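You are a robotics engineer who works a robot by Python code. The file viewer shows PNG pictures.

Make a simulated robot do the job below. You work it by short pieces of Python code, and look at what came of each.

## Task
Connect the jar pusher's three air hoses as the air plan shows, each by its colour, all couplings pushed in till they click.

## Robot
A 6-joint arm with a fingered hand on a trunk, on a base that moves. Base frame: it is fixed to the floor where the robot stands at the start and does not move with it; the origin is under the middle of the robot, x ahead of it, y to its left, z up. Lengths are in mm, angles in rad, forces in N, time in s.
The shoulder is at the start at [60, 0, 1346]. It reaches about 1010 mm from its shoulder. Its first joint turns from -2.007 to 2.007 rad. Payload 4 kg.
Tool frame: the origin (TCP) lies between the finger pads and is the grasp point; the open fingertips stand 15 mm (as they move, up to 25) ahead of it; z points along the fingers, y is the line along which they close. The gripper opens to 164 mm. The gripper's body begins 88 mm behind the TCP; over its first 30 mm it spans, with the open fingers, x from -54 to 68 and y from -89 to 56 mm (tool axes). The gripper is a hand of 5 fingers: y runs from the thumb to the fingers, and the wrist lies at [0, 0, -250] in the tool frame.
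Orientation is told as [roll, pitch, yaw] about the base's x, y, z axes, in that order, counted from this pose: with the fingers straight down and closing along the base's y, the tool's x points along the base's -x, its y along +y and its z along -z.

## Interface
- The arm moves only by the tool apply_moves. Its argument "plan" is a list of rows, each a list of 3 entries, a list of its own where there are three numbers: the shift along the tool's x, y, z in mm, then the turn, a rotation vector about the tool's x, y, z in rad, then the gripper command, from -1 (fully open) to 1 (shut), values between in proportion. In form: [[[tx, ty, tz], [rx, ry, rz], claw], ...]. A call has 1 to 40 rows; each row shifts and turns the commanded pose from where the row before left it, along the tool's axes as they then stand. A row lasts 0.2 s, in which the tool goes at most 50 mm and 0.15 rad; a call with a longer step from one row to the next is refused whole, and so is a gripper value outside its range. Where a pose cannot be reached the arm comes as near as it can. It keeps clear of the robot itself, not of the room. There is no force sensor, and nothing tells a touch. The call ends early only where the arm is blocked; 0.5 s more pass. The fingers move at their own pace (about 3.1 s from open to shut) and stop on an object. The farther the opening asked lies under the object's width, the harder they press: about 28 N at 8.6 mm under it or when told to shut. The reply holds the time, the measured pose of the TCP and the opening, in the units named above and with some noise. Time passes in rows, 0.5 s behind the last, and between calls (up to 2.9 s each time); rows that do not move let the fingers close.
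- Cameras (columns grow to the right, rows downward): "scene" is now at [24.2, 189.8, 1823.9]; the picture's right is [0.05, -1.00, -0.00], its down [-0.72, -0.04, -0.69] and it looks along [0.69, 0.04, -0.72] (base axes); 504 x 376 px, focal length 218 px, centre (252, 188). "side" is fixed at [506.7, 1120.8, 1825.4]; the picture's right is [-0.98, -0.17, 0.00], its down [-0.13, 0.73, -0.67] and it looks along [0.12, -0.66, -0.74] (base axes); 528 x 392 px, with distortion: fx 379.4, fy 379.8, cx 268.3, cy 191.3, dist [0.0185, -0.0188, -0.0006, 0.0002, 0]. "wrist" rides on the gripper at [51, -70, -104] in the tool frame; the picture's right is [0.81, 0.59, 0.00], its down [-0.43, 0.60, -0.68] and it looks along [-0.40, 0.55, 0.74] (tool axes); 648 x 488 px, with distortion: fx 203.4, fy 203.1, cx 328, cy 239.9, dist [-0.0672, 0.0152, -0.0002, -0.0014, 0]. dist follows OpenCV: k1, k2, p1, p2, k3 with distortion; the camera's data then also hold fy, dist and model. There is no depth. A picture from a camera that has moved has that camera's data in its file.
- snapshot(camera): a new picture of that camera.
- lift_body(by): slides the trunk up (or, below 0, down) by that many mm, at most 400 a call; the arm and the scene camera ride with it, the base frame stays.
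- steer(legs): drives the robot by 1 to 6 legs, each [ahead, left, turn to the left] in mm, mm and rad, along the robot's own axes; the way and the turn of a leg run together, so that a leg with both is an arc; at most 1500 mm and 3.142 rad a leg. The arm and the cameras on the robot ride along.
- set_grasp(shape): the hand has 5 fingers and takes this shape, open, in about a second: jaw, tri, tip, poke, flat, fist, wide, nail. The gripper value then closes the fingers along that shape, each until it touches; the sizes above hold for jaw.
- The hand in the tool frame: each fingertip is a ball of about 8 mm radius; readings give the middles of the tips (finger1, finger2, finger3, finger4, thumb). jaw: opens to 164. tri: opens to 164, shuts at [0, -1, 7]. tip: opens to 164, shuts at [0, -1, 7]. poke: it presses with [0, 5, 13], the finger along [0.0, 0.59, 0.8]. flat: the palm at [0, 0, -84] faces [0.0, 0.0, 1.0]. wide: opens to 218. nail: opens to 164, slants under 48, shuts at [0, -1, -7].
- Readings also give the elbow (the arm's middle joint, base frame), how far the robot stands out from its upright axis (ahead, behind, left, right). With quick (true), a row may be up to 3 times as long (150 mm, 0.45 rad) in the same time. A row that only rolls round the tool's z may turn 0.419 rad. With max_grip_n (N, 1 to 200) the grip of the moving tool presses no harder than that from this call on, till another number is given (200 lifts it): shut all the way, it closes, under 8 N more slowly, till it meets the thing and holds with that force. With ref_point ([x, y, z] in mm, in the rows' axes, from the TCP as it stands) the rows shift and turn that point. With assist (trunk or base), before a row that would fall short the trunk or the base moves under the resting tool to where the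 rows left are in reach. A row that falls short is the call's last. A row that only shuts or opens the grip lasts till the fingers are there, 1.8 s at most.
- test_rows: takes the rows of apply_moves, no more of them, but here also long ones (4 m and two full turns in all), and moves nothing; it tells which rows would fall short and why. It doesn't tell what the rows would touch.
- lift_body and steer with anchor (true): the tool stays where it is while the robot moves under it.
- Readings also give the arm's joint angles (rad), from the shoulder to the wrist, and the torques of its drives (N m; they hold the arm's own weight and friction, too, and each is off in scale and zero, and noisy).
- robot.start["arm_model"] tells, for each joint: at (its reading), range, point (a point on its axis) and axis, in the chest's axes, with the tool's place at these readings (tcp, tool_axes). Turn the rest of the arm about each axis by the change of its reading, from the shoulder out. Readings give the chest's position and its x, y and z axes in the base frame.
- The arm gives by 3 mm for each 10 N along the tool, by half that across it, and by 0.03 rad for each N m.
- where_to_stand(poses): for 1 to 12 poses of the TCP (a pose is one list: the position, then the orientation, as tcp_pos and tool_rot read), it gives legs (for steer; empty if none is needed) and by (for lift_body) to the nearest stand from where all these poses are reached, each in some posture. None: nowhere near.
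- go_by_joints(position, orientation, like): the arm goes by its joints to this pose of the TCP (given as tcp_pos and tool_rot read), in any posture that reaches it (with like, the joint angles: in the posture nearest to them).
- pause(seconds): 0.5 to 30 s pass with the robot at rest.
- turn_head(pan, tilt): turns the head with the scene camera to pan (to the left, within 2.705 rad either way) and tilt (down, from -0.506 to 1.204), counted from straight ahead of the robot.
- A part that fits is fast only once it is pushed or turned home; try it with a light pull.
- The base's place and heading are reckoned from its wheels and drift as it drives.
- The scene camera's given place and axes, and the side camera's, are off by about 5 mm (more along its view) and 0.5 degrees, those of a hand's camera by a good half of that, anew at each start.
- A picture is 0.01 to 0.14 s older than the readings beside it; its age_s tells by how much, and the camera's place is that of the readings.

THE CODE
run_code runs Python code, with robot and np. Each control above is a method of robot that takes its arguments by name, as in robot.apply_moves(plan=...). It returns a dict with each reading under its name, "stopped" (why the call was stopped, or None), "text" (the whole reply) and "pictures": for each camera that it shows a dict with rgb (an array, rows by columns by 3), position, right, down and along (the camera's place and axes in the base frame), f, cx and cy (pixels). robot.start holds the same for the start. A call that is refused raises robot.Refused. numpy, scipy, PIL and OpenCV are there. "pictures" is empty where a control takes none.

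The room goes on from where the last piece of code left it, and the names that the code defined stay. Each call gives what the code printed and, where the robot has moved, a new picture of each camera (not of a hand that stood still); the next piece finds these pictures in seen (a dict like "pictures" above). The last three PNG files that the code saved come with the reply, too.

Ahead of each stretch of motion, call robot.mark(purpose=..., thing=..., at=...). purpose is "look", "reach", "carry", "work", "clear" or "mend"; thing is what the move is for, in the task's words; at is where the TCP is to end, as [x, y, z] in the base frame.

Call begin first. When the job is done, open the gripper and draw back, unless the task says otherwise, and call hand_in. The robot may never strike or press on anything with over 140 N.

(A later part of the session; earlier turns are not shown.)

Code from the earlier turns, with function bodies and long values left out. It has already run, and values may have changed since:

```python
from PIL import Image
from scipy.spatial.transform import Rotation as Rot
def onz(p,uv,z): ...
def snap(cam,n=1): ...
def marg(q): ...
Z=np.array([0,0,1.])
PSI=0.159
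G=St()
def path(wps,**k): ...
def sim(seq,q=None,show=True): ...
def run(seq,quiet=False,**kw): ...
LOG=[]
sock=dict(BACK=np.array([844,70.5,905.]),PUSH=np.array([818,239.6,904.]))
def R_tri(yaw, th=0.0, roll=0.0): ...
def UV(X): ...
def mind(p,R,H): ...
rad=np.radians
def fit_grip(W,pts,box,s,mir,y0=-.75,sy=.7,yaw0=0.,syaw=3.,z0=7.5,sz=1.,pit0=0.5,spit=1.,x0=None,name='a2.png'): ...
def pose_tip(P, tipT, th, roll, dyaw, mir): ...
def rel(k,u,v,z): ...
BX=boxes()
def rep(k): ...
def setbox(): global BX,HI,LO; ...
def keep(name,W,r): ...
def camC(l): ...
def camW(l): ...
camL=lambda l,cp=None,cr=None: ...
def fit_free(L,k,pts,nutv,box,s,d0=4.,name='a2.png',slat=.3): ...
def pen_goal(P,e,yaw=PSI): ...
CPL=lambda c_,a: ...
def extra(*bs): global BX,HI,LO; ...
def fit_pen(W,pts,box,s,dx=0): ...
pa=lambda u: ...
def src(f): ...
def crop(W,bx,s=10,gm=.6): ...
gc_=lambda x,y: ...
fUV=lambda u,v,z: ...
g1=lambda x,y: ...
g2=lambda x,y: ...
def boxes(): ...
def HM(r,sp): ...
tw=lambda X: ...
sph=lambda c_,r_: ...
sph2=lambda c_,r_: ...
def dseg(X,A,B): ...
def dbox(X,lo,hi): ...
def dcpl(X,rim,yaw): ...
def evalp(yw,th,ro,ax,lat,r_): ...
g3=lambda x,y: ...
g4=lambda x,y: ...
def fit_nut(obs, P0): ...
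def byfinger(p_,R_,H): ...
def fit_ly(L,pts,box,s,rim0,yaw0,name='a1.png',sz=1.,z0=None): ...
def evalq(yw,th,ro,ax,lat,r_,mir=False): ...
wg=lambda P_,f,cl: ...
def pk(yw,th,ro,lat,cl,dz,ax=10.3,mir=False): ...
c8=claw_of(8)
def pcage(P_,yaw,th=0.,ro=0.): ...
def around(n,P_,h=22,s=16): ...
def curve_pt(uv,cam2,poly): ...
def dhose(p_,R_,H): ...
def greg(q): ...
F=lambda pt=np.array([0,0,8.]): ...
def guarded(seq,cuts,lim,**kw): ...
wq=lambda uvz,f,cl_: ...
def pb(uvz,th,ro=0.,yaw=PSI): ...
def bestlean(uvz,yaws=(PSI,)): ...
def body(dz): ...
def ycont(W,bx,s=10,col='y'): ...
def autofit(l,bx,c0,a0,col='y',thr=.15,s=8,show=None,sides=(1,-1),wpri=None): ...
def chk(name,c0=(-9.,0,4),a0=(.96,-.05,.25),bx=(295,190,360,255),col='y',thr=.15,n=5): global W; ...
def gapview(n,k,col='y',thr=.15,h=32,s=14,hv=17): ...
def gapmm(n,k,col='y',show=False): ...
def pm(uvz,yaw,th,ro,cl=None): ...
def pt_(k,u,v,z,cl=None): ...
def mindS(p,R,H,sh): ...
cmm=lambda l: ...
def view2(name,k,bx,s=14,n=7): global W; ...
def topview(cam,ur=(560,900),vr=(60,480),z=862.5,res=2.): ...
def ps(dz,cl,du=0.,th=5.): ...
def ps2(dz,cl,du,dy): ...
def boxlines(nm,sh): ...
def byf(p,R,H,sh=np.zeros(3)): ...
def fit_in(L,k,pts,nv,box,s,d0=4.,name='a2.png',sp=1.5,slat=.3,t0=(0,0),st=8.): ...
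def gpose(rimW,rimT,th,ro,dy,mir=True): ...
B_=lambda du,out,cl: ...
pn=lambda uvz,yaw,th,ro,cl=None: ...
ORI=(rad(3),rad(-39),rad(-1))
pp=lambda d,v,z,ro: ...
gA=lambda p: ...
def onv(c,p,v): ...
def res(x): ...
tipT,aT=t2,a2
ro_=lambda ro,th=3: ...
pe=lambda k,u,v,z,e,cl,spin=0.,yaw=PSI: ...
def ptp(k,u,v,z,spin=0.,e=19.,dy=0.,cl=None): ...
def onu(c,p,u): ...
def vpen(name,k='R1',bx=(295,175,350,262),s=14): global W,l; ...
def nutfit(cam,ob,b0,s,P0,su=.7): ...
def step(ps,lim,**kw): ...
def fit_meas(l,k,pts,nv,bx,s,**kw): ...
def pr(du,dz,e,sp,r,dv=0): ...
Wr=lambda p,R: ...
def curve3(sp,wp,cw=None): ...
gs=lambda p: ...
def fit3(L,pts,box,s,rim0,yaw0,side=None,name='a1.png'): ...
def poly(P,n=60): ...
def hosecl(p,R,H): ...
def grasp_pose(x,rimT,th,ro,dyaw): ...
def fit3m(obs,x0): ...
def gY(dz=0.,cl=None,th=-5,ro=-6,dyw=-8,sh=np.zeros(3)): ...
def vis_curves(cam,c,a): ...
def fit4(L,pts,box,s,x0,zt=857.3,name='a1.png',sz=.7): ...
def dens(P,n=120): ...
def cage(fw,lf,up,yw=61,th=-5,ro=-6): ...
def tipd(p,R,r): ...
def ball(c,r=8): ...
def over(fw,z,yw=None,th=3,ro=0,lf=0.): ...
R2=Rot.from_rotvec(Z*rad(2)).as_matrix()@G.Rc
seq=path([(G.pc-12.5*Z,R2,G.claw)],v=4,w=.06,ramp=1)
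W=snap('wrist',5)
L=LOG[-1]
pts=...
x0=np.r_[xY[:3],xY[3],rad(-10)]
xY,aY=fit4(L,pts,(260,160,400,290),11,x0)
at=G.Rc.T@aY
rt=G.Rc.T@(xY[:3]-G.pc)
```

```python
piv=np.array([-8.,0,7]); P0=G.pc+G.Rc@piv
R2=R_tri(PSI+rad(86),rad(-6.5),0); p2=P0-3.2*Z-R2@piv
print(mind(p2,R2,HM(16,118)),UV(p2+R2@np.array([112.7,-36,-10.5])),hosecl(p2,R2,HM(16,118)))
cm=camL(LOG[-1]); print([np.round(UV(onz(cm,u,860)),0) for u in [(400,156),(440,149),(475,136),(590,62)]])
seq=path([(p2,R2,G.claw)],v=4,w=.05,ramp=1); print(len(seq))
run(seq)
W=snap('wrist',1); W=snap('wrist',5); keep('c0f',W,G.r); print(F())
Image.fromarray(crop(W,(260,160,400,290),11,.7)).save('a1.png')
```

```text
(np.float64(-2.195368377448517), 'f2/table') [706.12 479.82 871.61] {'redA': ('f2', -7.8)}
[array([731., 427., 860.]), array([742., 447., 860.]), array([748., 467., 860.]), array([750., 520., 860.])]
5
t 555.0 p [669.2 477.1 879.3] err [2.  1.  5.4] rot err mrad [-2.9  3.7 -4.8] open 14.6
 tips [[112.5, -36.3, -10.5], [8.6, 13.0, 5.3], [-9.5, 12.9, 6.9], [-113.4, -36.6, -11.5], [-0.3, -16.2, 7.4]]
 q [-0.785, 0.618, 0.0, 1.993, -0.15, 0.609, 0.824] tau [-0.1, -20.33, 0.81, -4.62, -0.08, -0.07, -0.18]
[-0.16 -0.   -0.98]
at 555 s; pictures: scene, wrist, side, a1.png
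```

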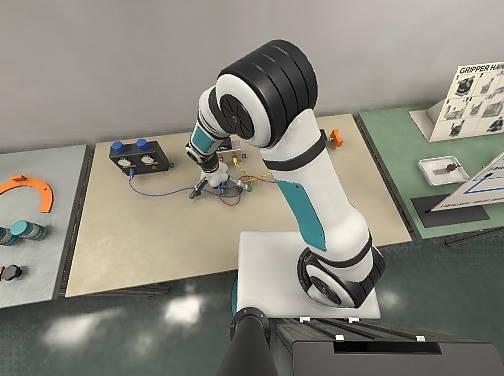

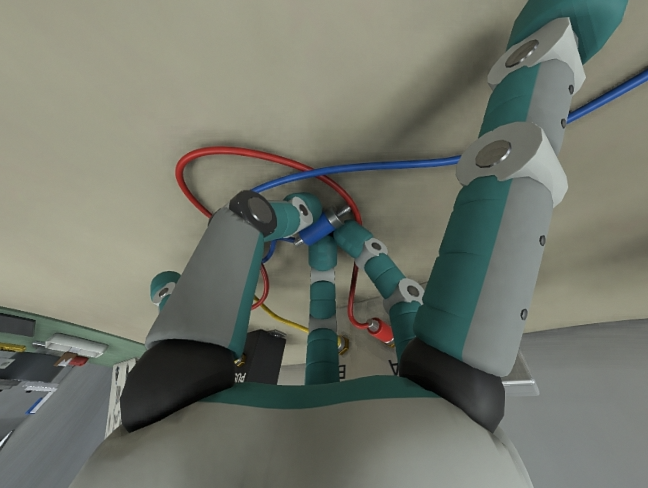

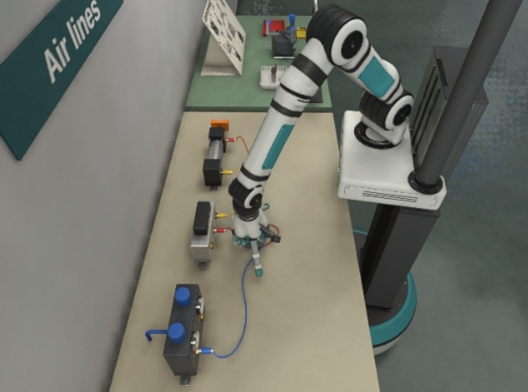

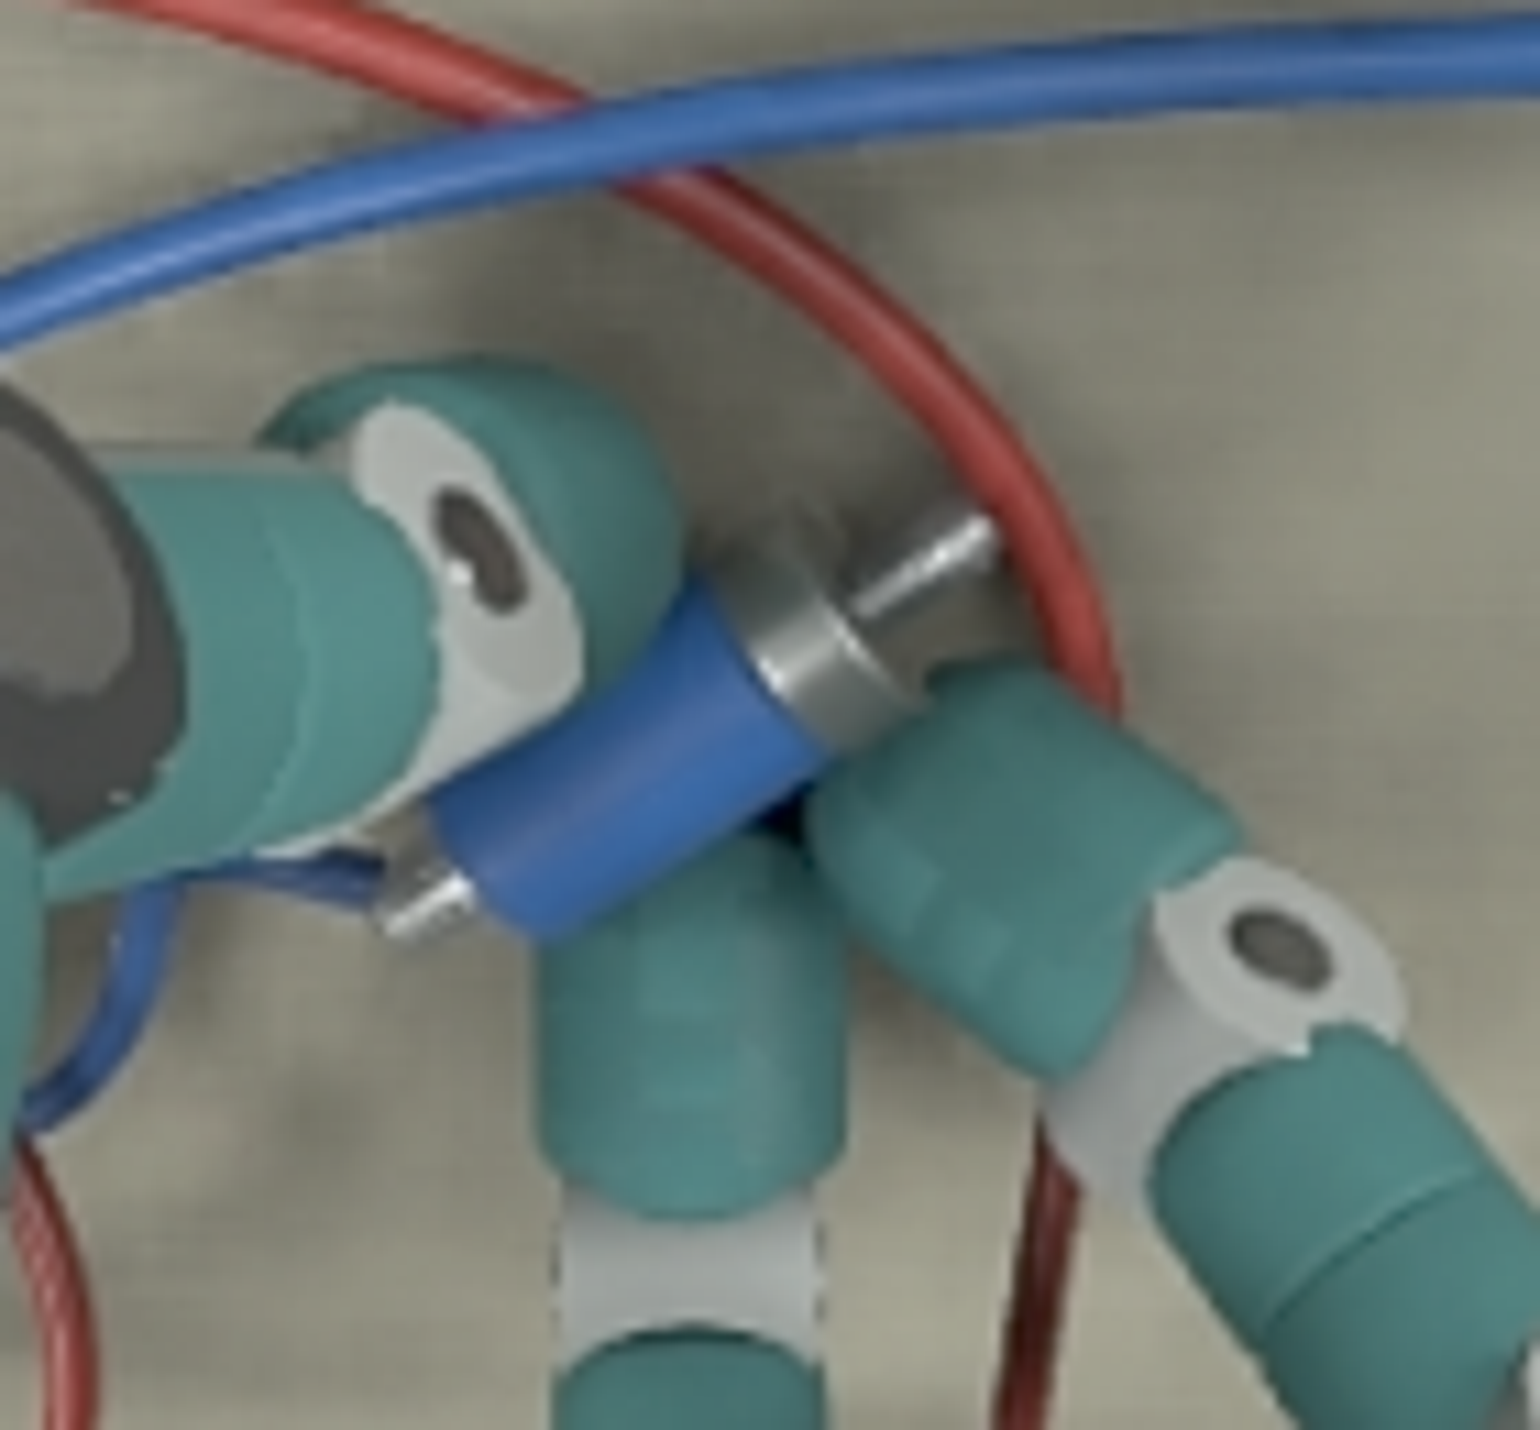

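```python
L=LOG[-1]
pts={'s':[(690,578),(430,800),(828,765),(700,848),(560,935)],'rim':[(440,840),(480,895),(525,935)],'front':[(712,595),(750,662),(805,735)],'collar':[(792,545),(835,610),(895,688)],'n':[(940,500),(870,548),(985,570),(910,618)]}
x0=np.r_[xY[:3],xY[3],rad(-10)]
xY,aY=fit4(L,pts,(260,160,400,290),11,x0,zt=856.3)
at=G.Rc.T@aY; rt=G.Rc.T@(xY[:3]-G.pc); print([np.round(rt+at*s,1) for s in(0,3,11,19)])
print(fit_grip(L['W'],pts,(260,160,400,290),11,False,y0=-1.8,sy=.7,z0=7,sz=5,pit0=10,spit=20,syaw=10))
```

```text
uv [731.75 349.53 869.76] yaw-PSI 85.8 pitch -17.0 cost 17.8 low 855.4 tool rim [-14.46  -1.34   5.84] pitch 10.5 yaw 0.2
[array([-14.5,  -1.3,   5.8]), array([-11.5,  -1.3,   6.4]), array([-3.6, -1.3,  7.8]), array([ 4.2, -1.3,  9.3])]
rim [-14.84  -1.19   6.16] pitch 12.0 yaw 1.1 tip [21.05 -0.47 13.79] rms px 0.66
(array([21.05, -0.47, 13.79]), array([0.98, 0.02, 0.21]))
at 555 s; pictures: a1.png, a2.png
```

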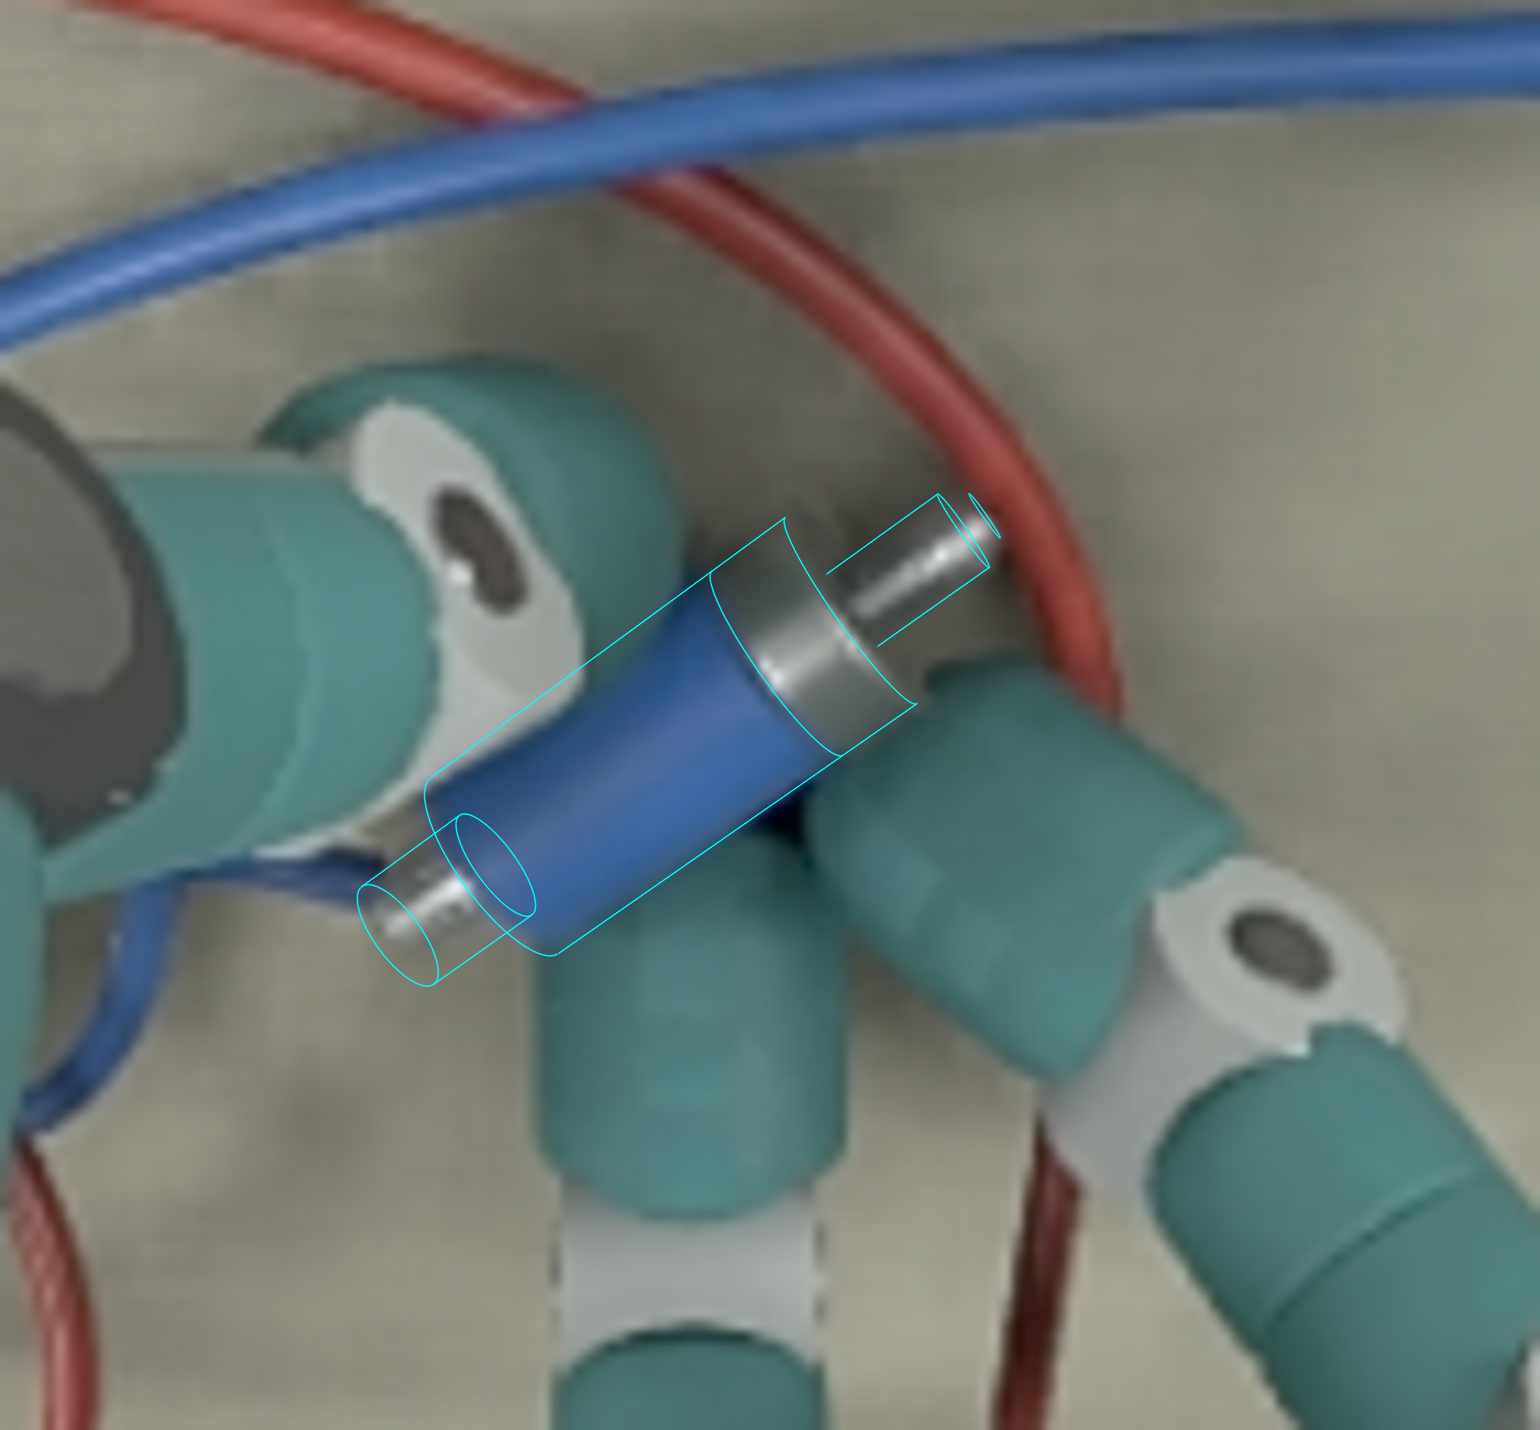

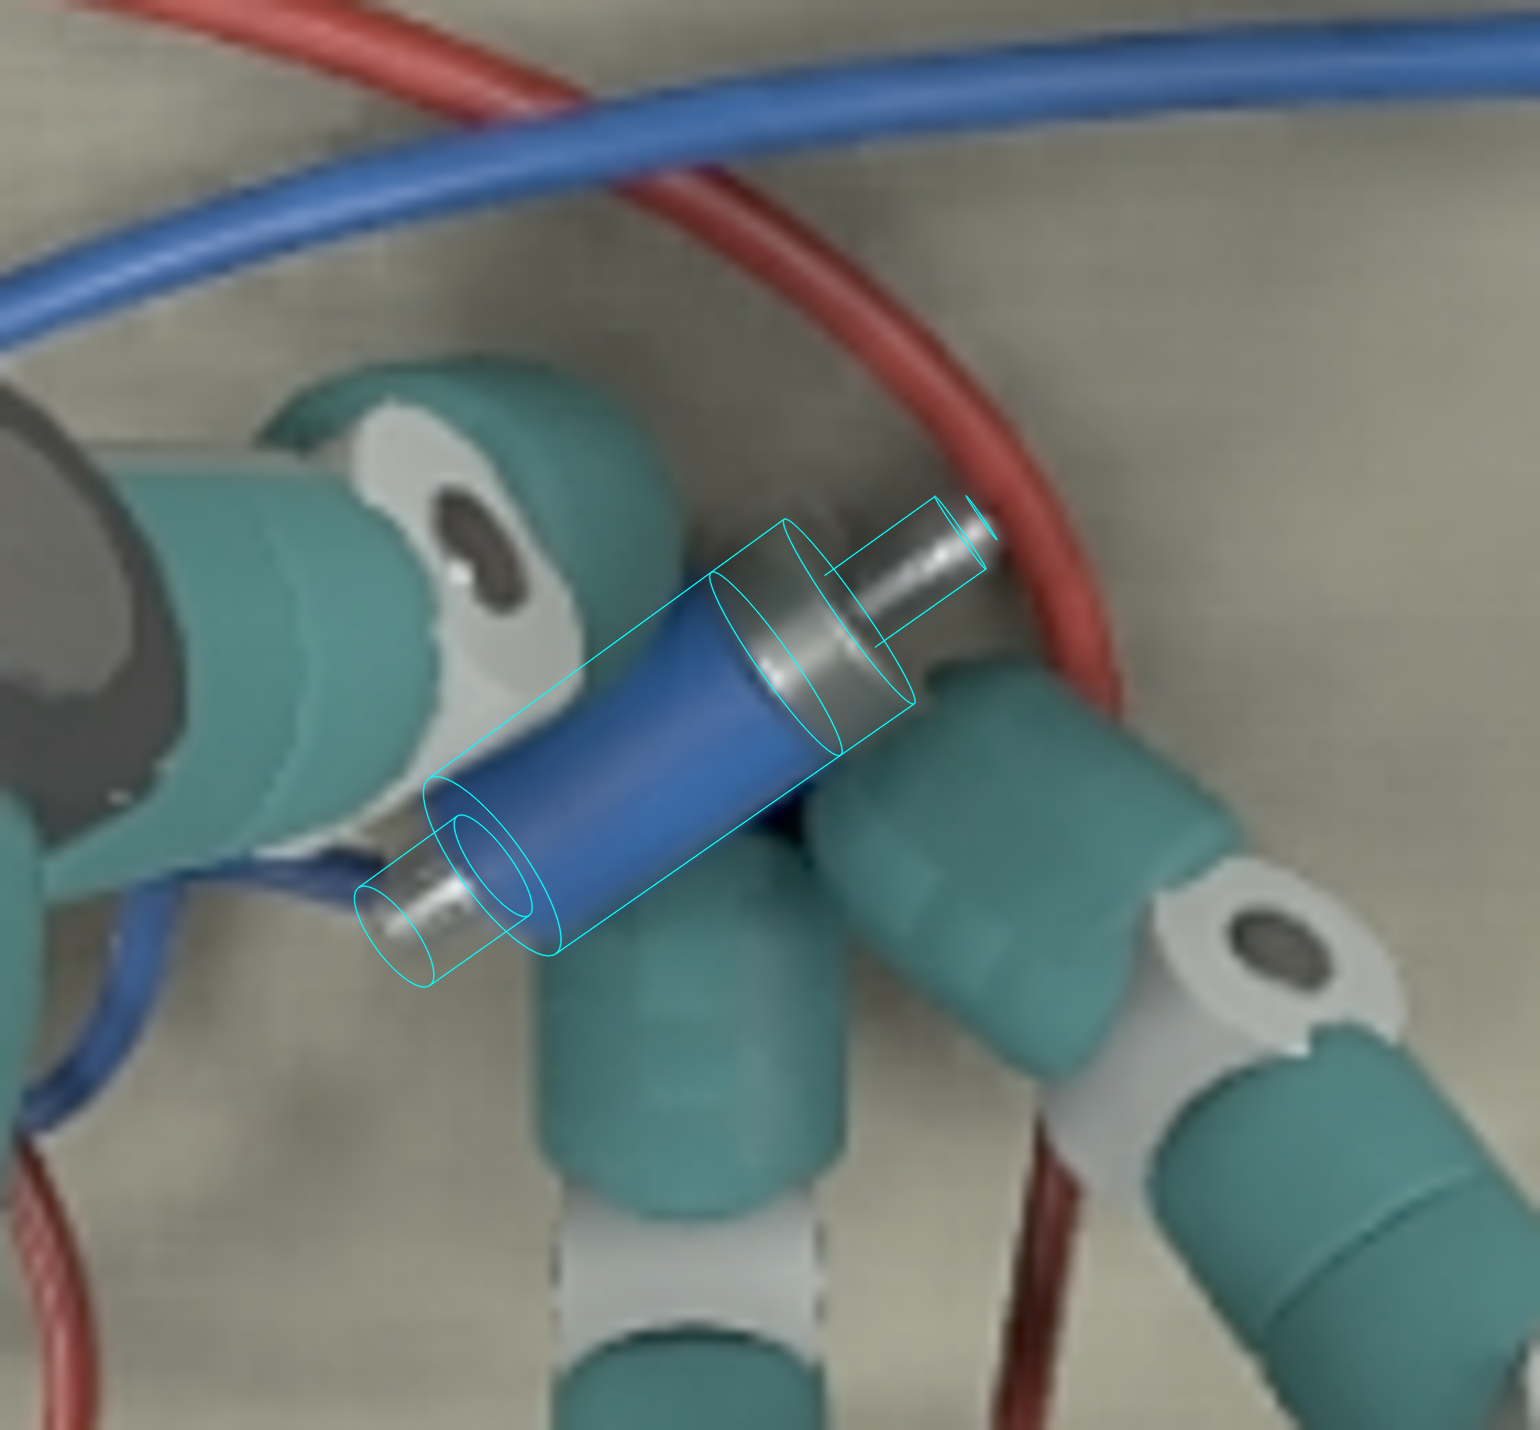

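```python
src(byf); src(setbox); print(BX); print(tipT,aT,ORI,sock['P'],UV(sock['P']))
sockP_pen=sock['P'].copy(); sock['P']=fUV(843.2,405.8,902.2)
print([ (k,np.round(UV(v),1)) for k,v in sock.items()])
```

```text
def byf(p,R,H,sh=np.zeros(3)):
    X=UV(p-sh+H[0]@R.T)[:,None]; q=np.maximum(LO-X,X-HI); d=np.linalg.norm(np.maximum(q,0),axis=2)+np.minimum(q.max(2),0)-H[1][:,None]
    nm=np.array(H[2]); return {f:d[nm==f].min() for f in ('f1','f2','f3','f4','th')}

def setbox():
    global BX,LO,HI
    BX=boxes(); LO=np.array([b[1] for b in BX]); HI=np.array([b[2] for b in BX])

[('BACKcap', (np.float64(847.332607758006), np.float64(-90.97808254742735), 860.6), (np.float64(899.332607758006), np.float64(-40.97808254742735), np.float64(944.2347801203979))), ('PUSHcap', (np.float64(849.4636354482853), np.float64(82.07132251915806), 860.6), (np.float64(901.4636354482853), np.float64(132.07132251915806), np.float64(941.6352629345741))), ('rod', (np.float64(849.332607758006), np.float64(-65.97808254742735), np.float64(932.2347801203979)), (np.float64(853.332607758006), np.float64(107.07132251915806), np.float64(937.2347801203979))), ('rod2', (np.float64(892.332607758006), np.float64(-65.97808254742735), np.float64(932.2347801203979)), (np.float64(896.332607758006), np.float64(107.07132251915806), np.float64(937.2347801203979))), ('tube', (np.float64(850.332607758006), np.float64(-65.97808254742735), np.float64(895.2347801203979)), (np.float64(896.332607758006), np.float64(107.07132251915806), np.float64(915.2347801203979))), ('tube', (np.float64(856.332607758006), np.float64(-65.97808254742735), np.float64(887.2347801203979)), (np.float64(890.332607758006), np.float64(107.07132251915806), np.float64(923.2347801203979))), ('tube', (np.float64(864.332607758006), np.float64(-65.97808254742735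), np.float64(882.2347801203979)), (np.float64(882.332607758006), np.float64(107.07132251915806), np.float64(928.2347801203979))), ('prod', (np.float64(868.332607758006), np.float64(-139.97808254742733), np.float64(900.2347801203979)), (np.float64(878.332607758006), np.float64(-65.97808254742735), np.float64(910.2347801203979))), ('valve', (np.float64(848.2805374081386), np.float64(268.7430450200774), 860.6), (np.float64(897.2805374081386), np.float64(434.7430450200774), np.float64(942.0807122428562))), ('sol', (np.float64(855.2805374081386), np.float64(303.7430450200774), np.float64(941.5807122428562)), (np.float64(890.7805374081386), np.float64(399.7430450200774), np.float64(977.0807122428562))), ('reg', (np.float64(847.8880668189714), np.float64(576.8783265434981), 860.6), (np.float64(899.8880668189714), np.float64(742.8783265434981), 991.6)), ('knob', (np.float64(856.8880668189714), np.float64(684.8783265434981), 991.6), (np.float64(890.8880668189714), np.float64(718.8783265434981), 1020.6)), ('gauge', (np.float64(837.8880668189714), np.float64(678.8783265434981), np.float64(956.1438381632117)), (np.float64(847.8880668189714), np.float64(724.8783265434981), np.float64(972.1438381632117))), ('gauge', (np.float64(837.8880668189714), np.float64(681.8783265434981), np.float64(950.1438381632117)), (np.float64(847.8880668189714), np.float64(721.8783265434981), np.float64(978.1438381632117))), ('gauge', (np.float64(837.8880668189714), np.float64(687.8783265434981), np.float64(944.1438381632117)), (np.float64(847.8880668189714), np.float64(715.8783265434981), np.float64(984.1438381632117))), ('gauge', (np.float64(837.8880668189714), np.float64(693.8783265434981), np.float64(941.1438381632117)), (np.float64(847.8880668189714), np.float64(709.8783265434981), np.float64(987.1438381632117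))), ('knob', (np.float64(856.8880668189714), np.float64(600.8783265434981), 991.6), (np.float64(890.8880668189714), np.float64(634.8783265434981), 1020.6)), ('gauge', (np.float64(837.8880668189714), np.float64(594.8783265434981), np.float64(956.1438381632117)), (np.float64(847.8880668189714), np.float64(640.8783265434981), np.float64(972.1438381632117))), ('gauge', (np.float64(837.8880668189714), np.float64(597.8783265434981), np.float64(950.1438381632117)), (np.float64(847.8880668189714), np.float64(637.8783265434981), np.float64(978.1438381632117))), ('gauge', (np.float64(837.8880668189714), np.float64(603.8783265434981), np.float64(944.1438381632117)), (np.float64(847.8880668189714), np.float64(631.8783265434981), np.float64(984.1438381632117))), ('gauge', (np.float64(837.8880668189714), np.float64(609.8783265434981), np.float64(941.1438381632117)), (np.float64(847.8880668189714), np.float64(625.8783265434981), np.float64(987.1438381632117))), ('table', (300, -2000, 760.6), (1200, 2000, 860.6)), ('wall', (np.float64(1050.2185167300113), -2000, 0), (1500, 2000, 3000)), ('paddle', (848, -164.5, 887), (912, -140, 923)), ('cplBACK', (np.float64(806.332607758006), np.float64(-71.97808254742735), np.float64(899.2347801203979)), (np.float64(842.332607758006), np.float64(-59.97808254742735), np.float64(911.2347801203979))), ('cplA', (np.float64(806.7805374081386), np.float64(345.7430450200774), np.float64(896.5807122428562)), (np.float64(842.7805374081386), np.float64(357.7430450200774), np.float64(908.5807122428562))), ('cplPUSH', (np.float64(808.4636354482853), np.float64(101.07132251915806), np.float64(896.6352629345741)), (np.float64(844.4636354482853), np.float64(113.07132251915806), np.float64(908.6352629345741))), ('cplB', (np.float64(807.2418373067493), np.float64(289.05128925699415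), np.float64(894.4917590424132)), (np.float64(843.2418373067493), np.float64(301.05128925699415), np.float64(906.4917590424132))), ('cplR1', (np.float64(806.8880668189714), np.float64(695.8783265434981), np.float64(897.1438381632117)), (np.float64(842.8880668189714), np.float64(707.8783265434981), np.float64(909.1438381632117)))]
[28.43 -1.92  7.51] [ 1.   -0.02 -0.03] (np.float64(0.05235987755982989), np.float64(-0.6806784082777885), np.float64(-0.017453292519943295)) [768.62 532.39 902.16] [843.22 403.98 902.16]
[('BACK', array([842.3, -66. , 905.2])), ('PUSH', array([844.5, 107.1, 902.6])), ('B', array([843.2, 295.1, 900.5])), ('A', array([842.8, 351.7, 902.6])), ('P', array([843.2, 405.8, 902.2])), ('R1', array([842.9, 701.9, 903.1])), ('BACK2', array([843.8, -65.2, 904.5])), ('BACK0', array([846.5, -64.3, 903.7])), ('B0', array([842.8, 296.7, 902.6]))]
at 555 s; pictures: none, as the robot has not moved
```

```python
Hc=HM(14,116)
def fm(d): return ' '.join('%s %.1f'%kv for kv in d.items())
def test(tipT_,pit,ro,dy=0,d=4,world=0):
    p,R=pose_tip(rel('P',d,0,0),np.array(tipT_,float),rad(pit),rad(ro),rad(dy),False); return p,R
p,R=test((28.4,-1.9,7.5),3,-39,-1); print('old',fm(byf(p,R,Hc)),mind(p,R,Hc), UV(R@np.array([1,-.02,-.03])))
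for rim,pit in((-14,11),(-12,11),(-10,11),(-10,16),(-14,16)):
    a=np.array([np.cos(rad(pit)),0,np.sin(rad(pit))]); c=np.array([0,-1,7.5])+a*rim; t=c+36.7*a
    for ro in(-10,-20,-28,-34,-40):
        p,R=test(t,pit,ro); print(rim,pit,ro,fm(byf(p,R,Hc)),'%.1f %s'%mind(p,R,Hc),np.round(np.degrees(UV(R@a)[1:]),1))
```

```text
old f1 14.4 f2 2.2 f3 29.5 f4 17.5 th 20.8 (np.float64(2.2055591556336296), 'f2/valve') [1.   0.05 0.06]
-14 11 -10 f1 9.8 f2 -0.2 f3 22.4 f4 22.4 th 15.6 -0.2 f2/valve [ 0. -0.]
-14 11 -20 f1 12.0 f2 0.5 f3 23.6 f4 16.8 th 15.6 0.5 f2/valve [ 0. -0.]
-14 11 -28 f1 16.3 f2 1.0 f3 23.6 f4 12.6 th 15.6 1.0 f2/valve [ 0. -0.]
-14 11 -34 f1 20.2 f2 1.0 f3 23.6 f4 9.7 th 15.6 1.0 f2/valve [ 0. -0.]
-14 11 -40 f1 23.4 f2 1.1 f3 23.6 f4 7.1 th 15.6 1.1 f2/valve [ 0. -0.]
-12 11 -10 f1 8.8 f2 1.8 f3 22.7 f4 22.4 th 17.6 1.8 f2/valve [ 0. -0.]
-12 11 -20 f1 11.4 f2 2.5 f3 25.6 f4 16.8 th 17.6 2.5 f2/valve [ 0. -0.]
-12 11 -28 f1 15.9 f2 2.9 f3 25.6 f4 12.6 th 17.6 2.9 f2/valve [ 0. -0.]
-12 11 -34 f1 19.8 f2 3.0 f3 25.6 f4 9.7 th 17.6 3.0 f2/valve [ 0. -0.]
-12 11 -40 f1 22.8 f2 3.0 f3 25.6 f4 7.1 th 17.6 3.0 f2/valve [ 0. -0.]
-10 11 -10 f1 7.9 f2 3.8 f3 23.0 f4 22.4 th 19.6 3.8 f2/valve [ 0. -0.]
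-10 11 -20 f1 10.9 f2 4.5 f3 26.4 f4 16.8 th 19.6 4.5 f2/valve [ 0. -0.]
-10 11 -28 f1 15.7 f2 4.8 f3 27.6 f4 12.6 th 19.6 4.8 f2/valve [ 0. -0.]
-10 11 -34 f1 19.4 f2 5.0 f3 27.6 f4 9.7 th 19.6 5.0 f2/valve [ 0. -0.]
-10 11 -40 f1 22.3 f2 5.0 f3 27.6 f4 7.1 th 19.6 5.0 f2/valve [ 0. -0.]
-10 16 -10 f1 11.5 f2 7.2 f3 22.3 f4 12.9 th 19.7 7.2 f2/valve [0. 0.]
-10 16 -20 f1 14.1 f2 7.6 f3 25.7 f4 7.7 th 19.7 7.6 f2/valve [ 0. -0.]
-10 16 -28 f1 18.5 f2 7.7 f3 27.6 f4 4.0 th 19.7 4.0 f4/table [0. 0.]
-10 16 -34 f1 22.4 f2 7.8 f3 27.6 f4 1.7 th 19.7 1.7 f4/table [0. 0.]
-10 16 -40 f1 25.7 f2 7.8 f3 27.6 f4 -0.3 th 19.7 -0.3 f4/table [0. 0.]
-14 16 -10 f1 13.1 f2 3.3 f3 21.5 f4 12.9 th 15.7 3.3 f2/valve [0. 0.]
-14 16 -20 f1 15.1 f2 3.6 f3 23.6 f4 7.7 th 15.7 3.6 f2/valve [ 0. -0.]
-14 16 -28 f1 19.1 f2 3.7 f3 23.6 f4 4.0 th 15.7 3.7 f2/valve [0. 0.]
-14 16 -34 f1 23.0 f2 3.8 f3 23.6 f4 1.7 th 15.7 1.7 f4/table [0. 0.]
-14 16 -40 f1 26.5 f2 3.9 f3 23.6 f4 -0.3 th 15.7 -0.3 f4/table [0. 0.]
at 555 s; pictures: none, as the robot has not moved
```

```python
p0=G.pc.copy(); R0_=G.Rc.copy()
seq=[(p0-1.5*Z,R0_,G.claw),(p0-3*Z,R0_,G.claw),(p0-3.6*Z,R0_,c8),(p0-4.2*Z,R0_,c8),(p0-4.5*Z,R0_,c8)]
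run(seq,max_grip_n=12)
W=snap('wrist',1); W=snap('wrist',5); keep('c0g',W,G.r); print(F())
Image.fromarray(crop(W,(260,160,400,290),11,.7)).save('a1.png')
```

```text
t 556.6 p [669.1 477.9 875.8] err [1.9 1.8 6.4] rot err mrad [ 2.1  4.2 -1.8] open 15.0
 tips [[102.0, -33.0, -2.2], [7.3, 10.4, 5.1], [-7.3, 10.6, 6.3], [-99.4, -31.9, -0.3], [0.4, -12.8, 6.1]]
 q [-0.785, 0.625, 0.0, 1.991, -0.143, 0.602, 0.817] tau [0.83, -19.14, 0.53, -3.91, -0.01, -0.3, -0.21]
[ 0.54 -0.05 -4.81]
at 557 s; pictures: scene, wrist, side, a1.png
```

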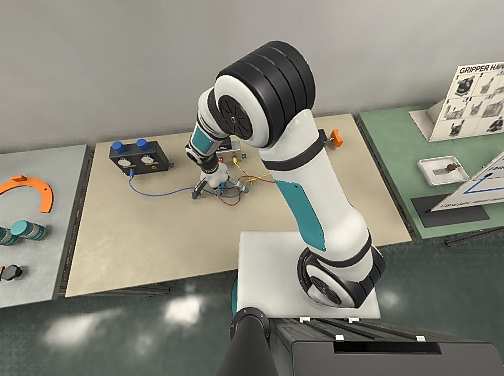

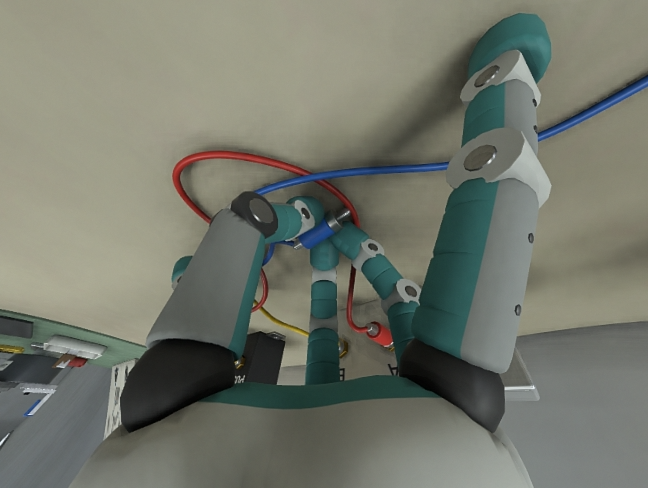

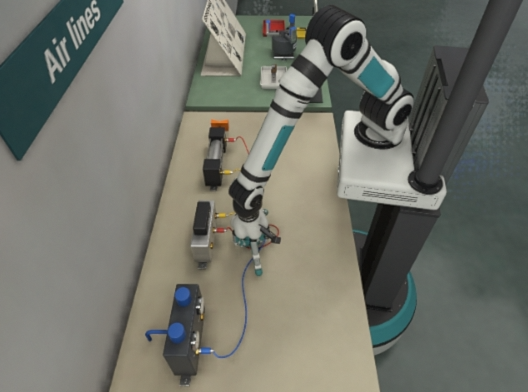

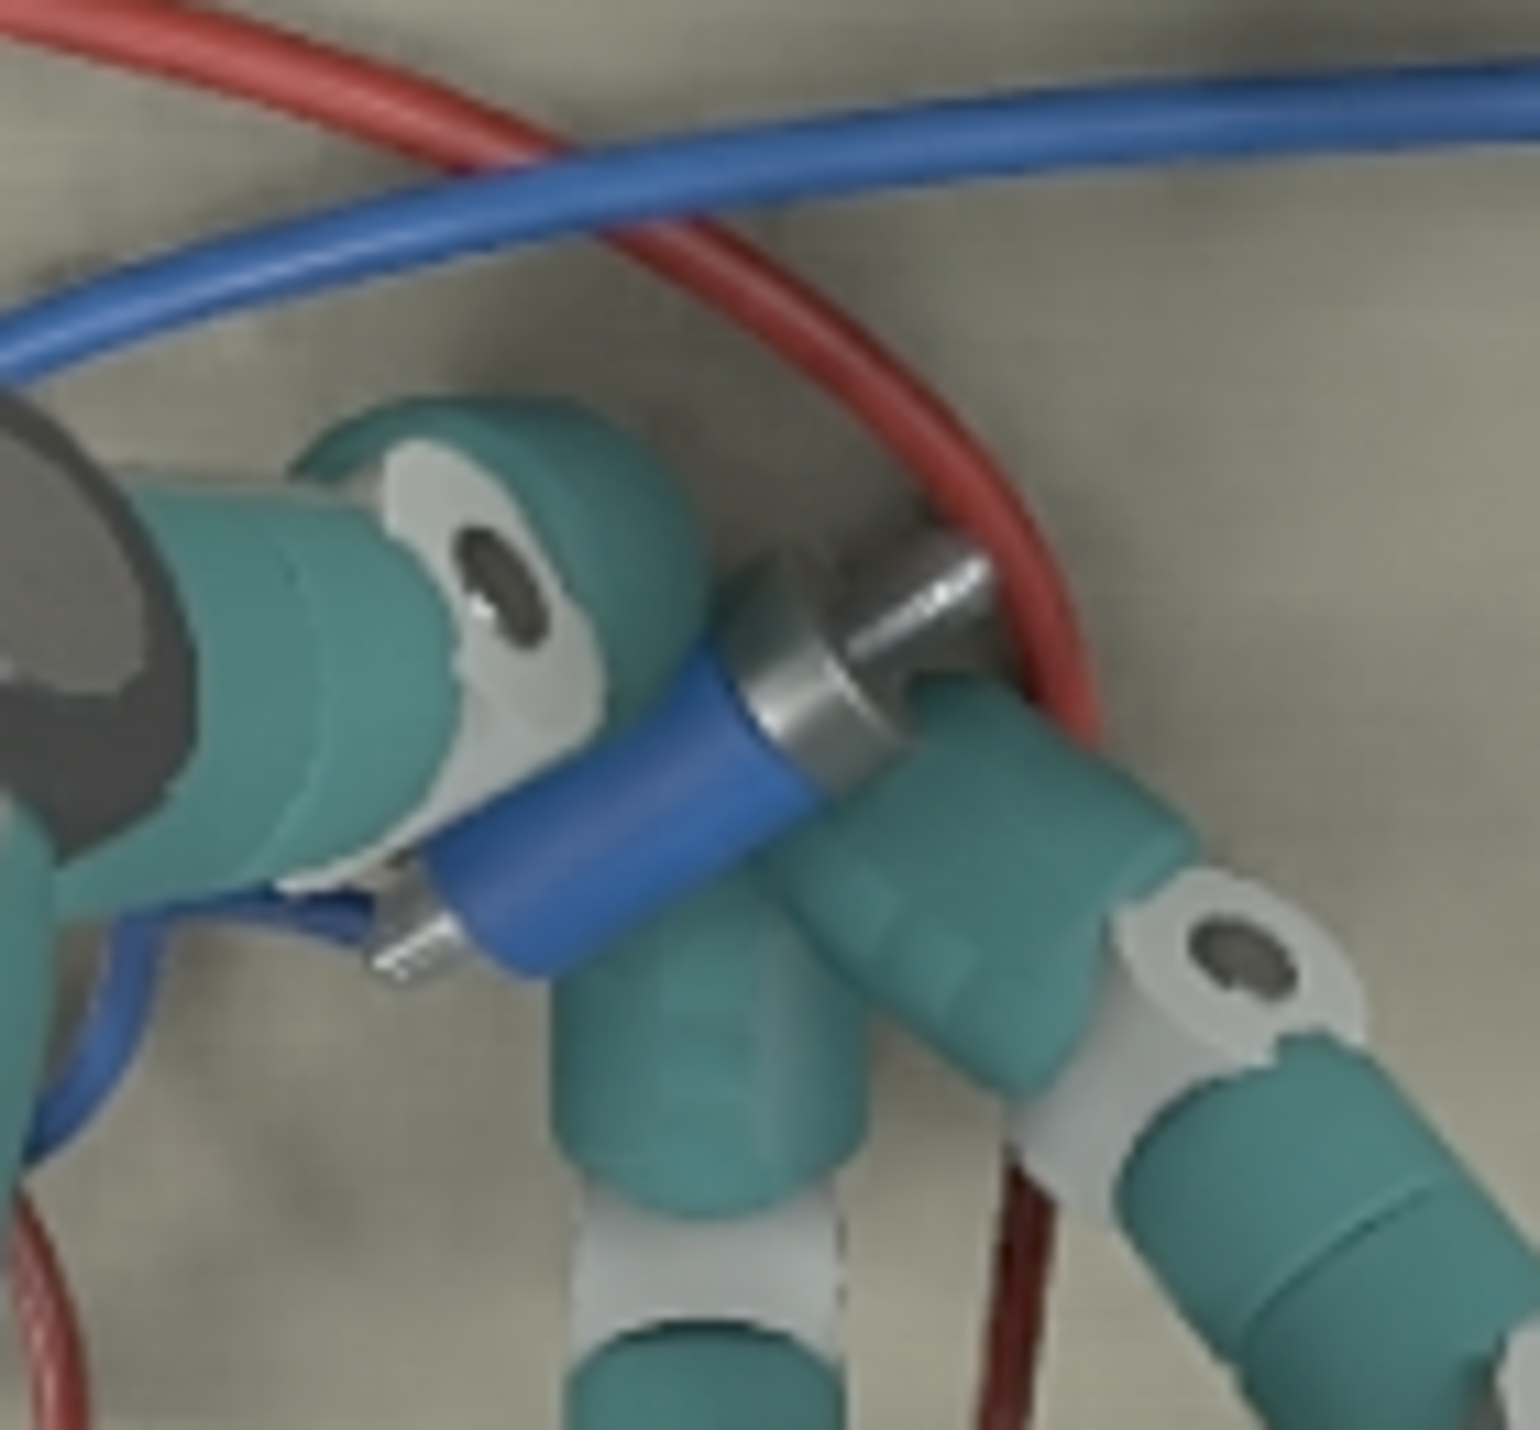

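```python
L=LOG[-1]
pts={'s':[(422,850),(822,803),(690,890),(560,972)],'rim':[(432,885),(470,935),(520,975)],'front':[(712,650),(745,715),(800,785)],'collar':[(800,600),(830,660),(888,735)],'n':[(940,535),(870,580),(985,610),(910,660)]}
t_,a_=fit_grip(L['W'],pts,(260,160,400,290),11,False,y0=-1.1,sy=.5,z0=5.5,sz=3,pit0=8,spit=10,syaw=5,x0=[-14,-1,4,rad(8),0])
c_,a2_,im=autofit(L,(290,205,350,260),t_-36.7*a_,a_,'b',.1,sides=(1,)) ; print(c_,a2_); Image.fromarray(im).save('a1.png')
```

```text
rim [-15.49  -0.58   3.32] pitch 10.8 yaw 0.2 tip [20.56 -0.45 10.19] rms px 0.92
[-10.61  -4.55  -0.51] [ 1.   -0.08 -0.01]
at 557 s; pictures: a2.png, a1.png
```

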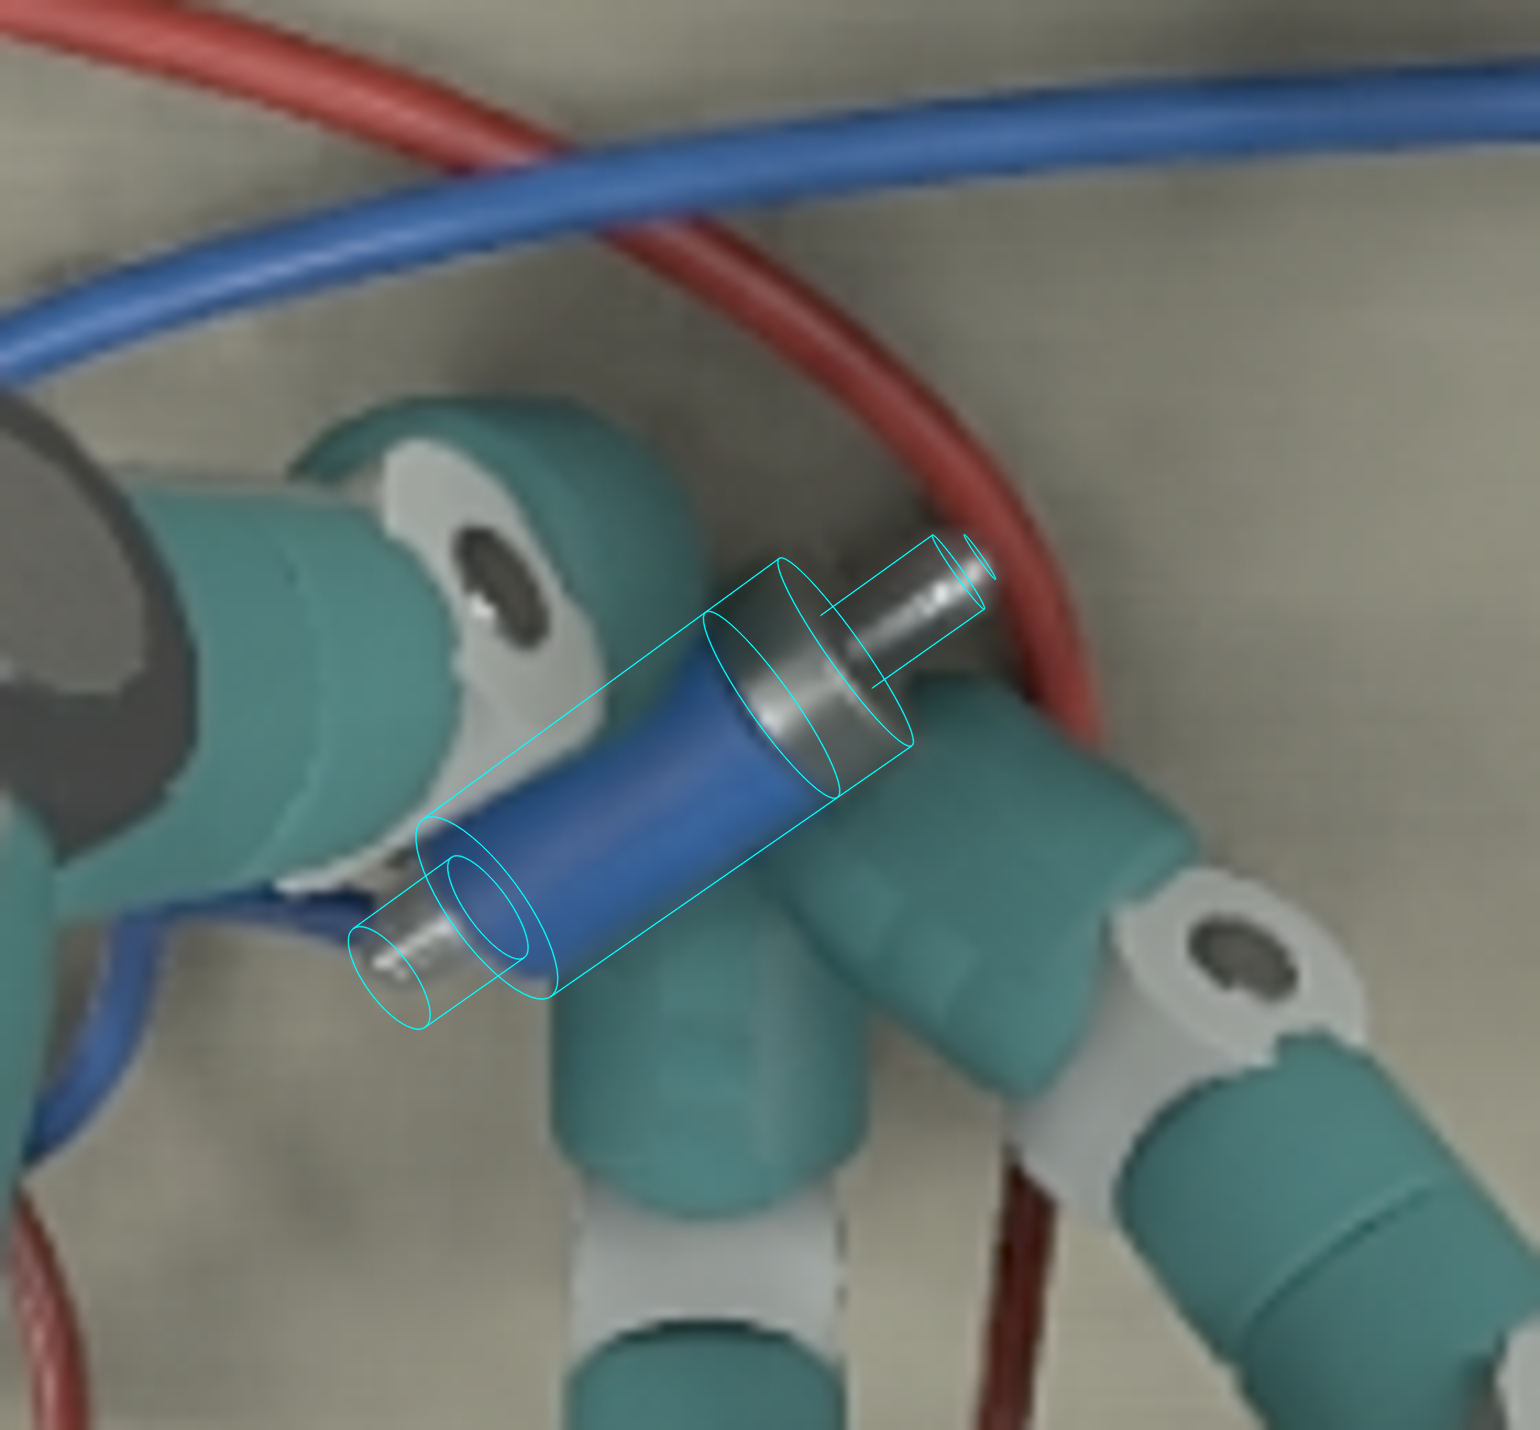

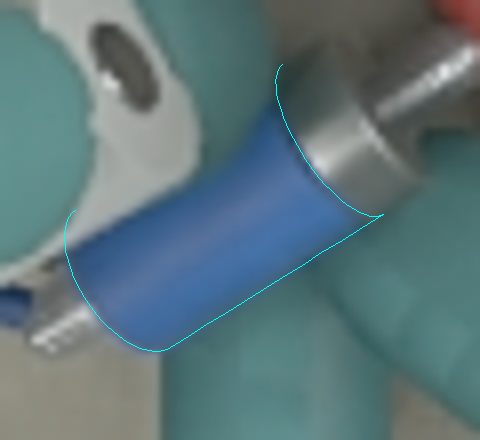

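```python
aT=np.array([np.cos(rad(9.5)),0,np.sin(rad(9.5))]); tipT=np.array([21.3,-.9,9.8]); MIR=False; ORI=(rad(9.5),rad(-26),0.)
Hc=HM(14,107)
def wt(uvz,yaw,th,ro,cl=None):
    R=R_tri(PSI+rad(yaw),rad(th),rad(ro)); return fUV(*uvz)-R@tipT,R,(G.claw if cl is None else cl)
t0=UV(G.pc+G.Rc@tipT); print(t0)
wps=[wt(t0+[0,-3.5,16],86,-3,0),wt((748,391,895),66,3,-5),wt((786,414,906),27,8,-18),pt_('P',-20,2.5,.3)]
seq=path(wps,v=22,w=.13,ramp=2); print(len(seq))
for p,R,c in seq: print(np.round(UV(p+R@tipT),0),np.round(UV(p+R@(tipT-44*aT)),0),'%.1f %s'%mind(p,R,Hc),hosecl(p,R,Hc),np.round(UV(p+R@np.array([-99,-32,0])),0))
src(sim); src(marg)
for d in(-15,-10,-5,0,4): print(d,'%.1f %s'%mind(*pt_('P',d,0,0)[:2],Hc),fm(byf(*pt_('P',d,0,0)[:2],Hc)))
```

```text
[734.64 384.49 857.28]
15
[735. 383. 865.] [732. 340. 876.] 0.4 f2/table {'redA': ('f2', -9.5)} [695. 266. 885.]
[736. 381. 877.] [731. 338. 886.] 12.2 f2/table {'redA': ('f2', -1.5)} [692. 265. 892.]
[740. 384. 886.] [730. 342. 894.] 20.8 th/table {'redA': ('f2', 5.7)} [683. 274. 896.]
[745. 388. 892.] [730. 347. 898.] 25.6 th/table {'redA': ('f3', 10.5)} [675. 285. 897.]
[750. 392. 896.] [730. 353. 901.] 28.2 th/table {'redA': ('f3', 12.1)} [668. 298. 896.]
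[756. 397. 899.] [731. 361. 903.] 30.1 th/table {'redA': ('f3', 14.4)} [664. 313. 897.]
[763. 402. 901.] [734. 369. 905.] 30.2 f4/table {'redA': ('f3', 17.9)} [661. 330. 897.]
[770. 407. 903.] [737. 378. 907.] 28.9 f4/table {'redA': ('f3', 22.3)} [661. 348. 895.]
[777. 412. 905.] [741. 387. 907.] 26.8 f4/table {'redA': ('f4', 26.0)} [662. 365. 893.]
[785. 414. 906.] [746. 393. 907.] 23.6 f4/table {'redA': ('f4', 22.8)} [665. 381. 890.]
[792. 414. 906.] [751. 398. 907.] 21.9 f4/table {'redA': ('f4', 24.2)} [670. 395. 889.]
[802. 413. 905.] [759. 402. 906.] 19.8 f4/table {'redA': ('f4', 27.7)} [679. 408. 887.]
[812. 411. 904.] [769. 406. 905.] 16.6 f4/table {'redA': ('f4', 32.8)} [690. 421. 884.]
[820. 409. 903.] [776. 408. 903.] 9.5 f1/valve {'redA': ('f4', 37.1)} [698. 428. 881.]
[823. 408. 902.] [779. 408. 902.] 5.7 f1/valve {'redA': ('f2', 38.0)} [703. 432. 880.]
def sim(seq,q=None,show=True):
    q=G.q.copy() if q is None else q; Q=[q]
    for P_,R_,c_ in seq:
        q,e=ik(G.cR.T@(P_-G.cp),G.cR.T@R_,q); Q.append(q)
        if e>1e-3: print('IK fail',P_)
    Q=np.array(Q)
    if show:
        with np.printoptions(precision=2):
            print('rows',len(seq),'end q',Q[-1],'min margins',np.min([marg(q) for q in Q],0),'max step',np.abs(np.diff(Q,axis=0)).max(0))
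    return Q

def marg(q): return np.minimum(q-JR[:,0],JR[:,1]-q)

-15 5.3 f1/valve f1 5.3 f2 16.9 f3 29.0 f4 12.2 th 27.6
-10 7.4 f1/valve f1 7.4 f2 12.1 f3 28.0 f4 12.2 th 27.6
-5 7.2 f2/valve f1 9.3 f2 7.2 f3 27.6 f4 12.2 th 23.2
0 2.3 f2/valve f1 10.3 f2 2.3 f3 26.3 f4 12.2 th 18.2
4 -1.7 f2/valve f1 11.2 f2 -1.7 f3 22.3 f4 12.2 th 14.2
at 557 s; pictures: none, as the robot has not moved
```

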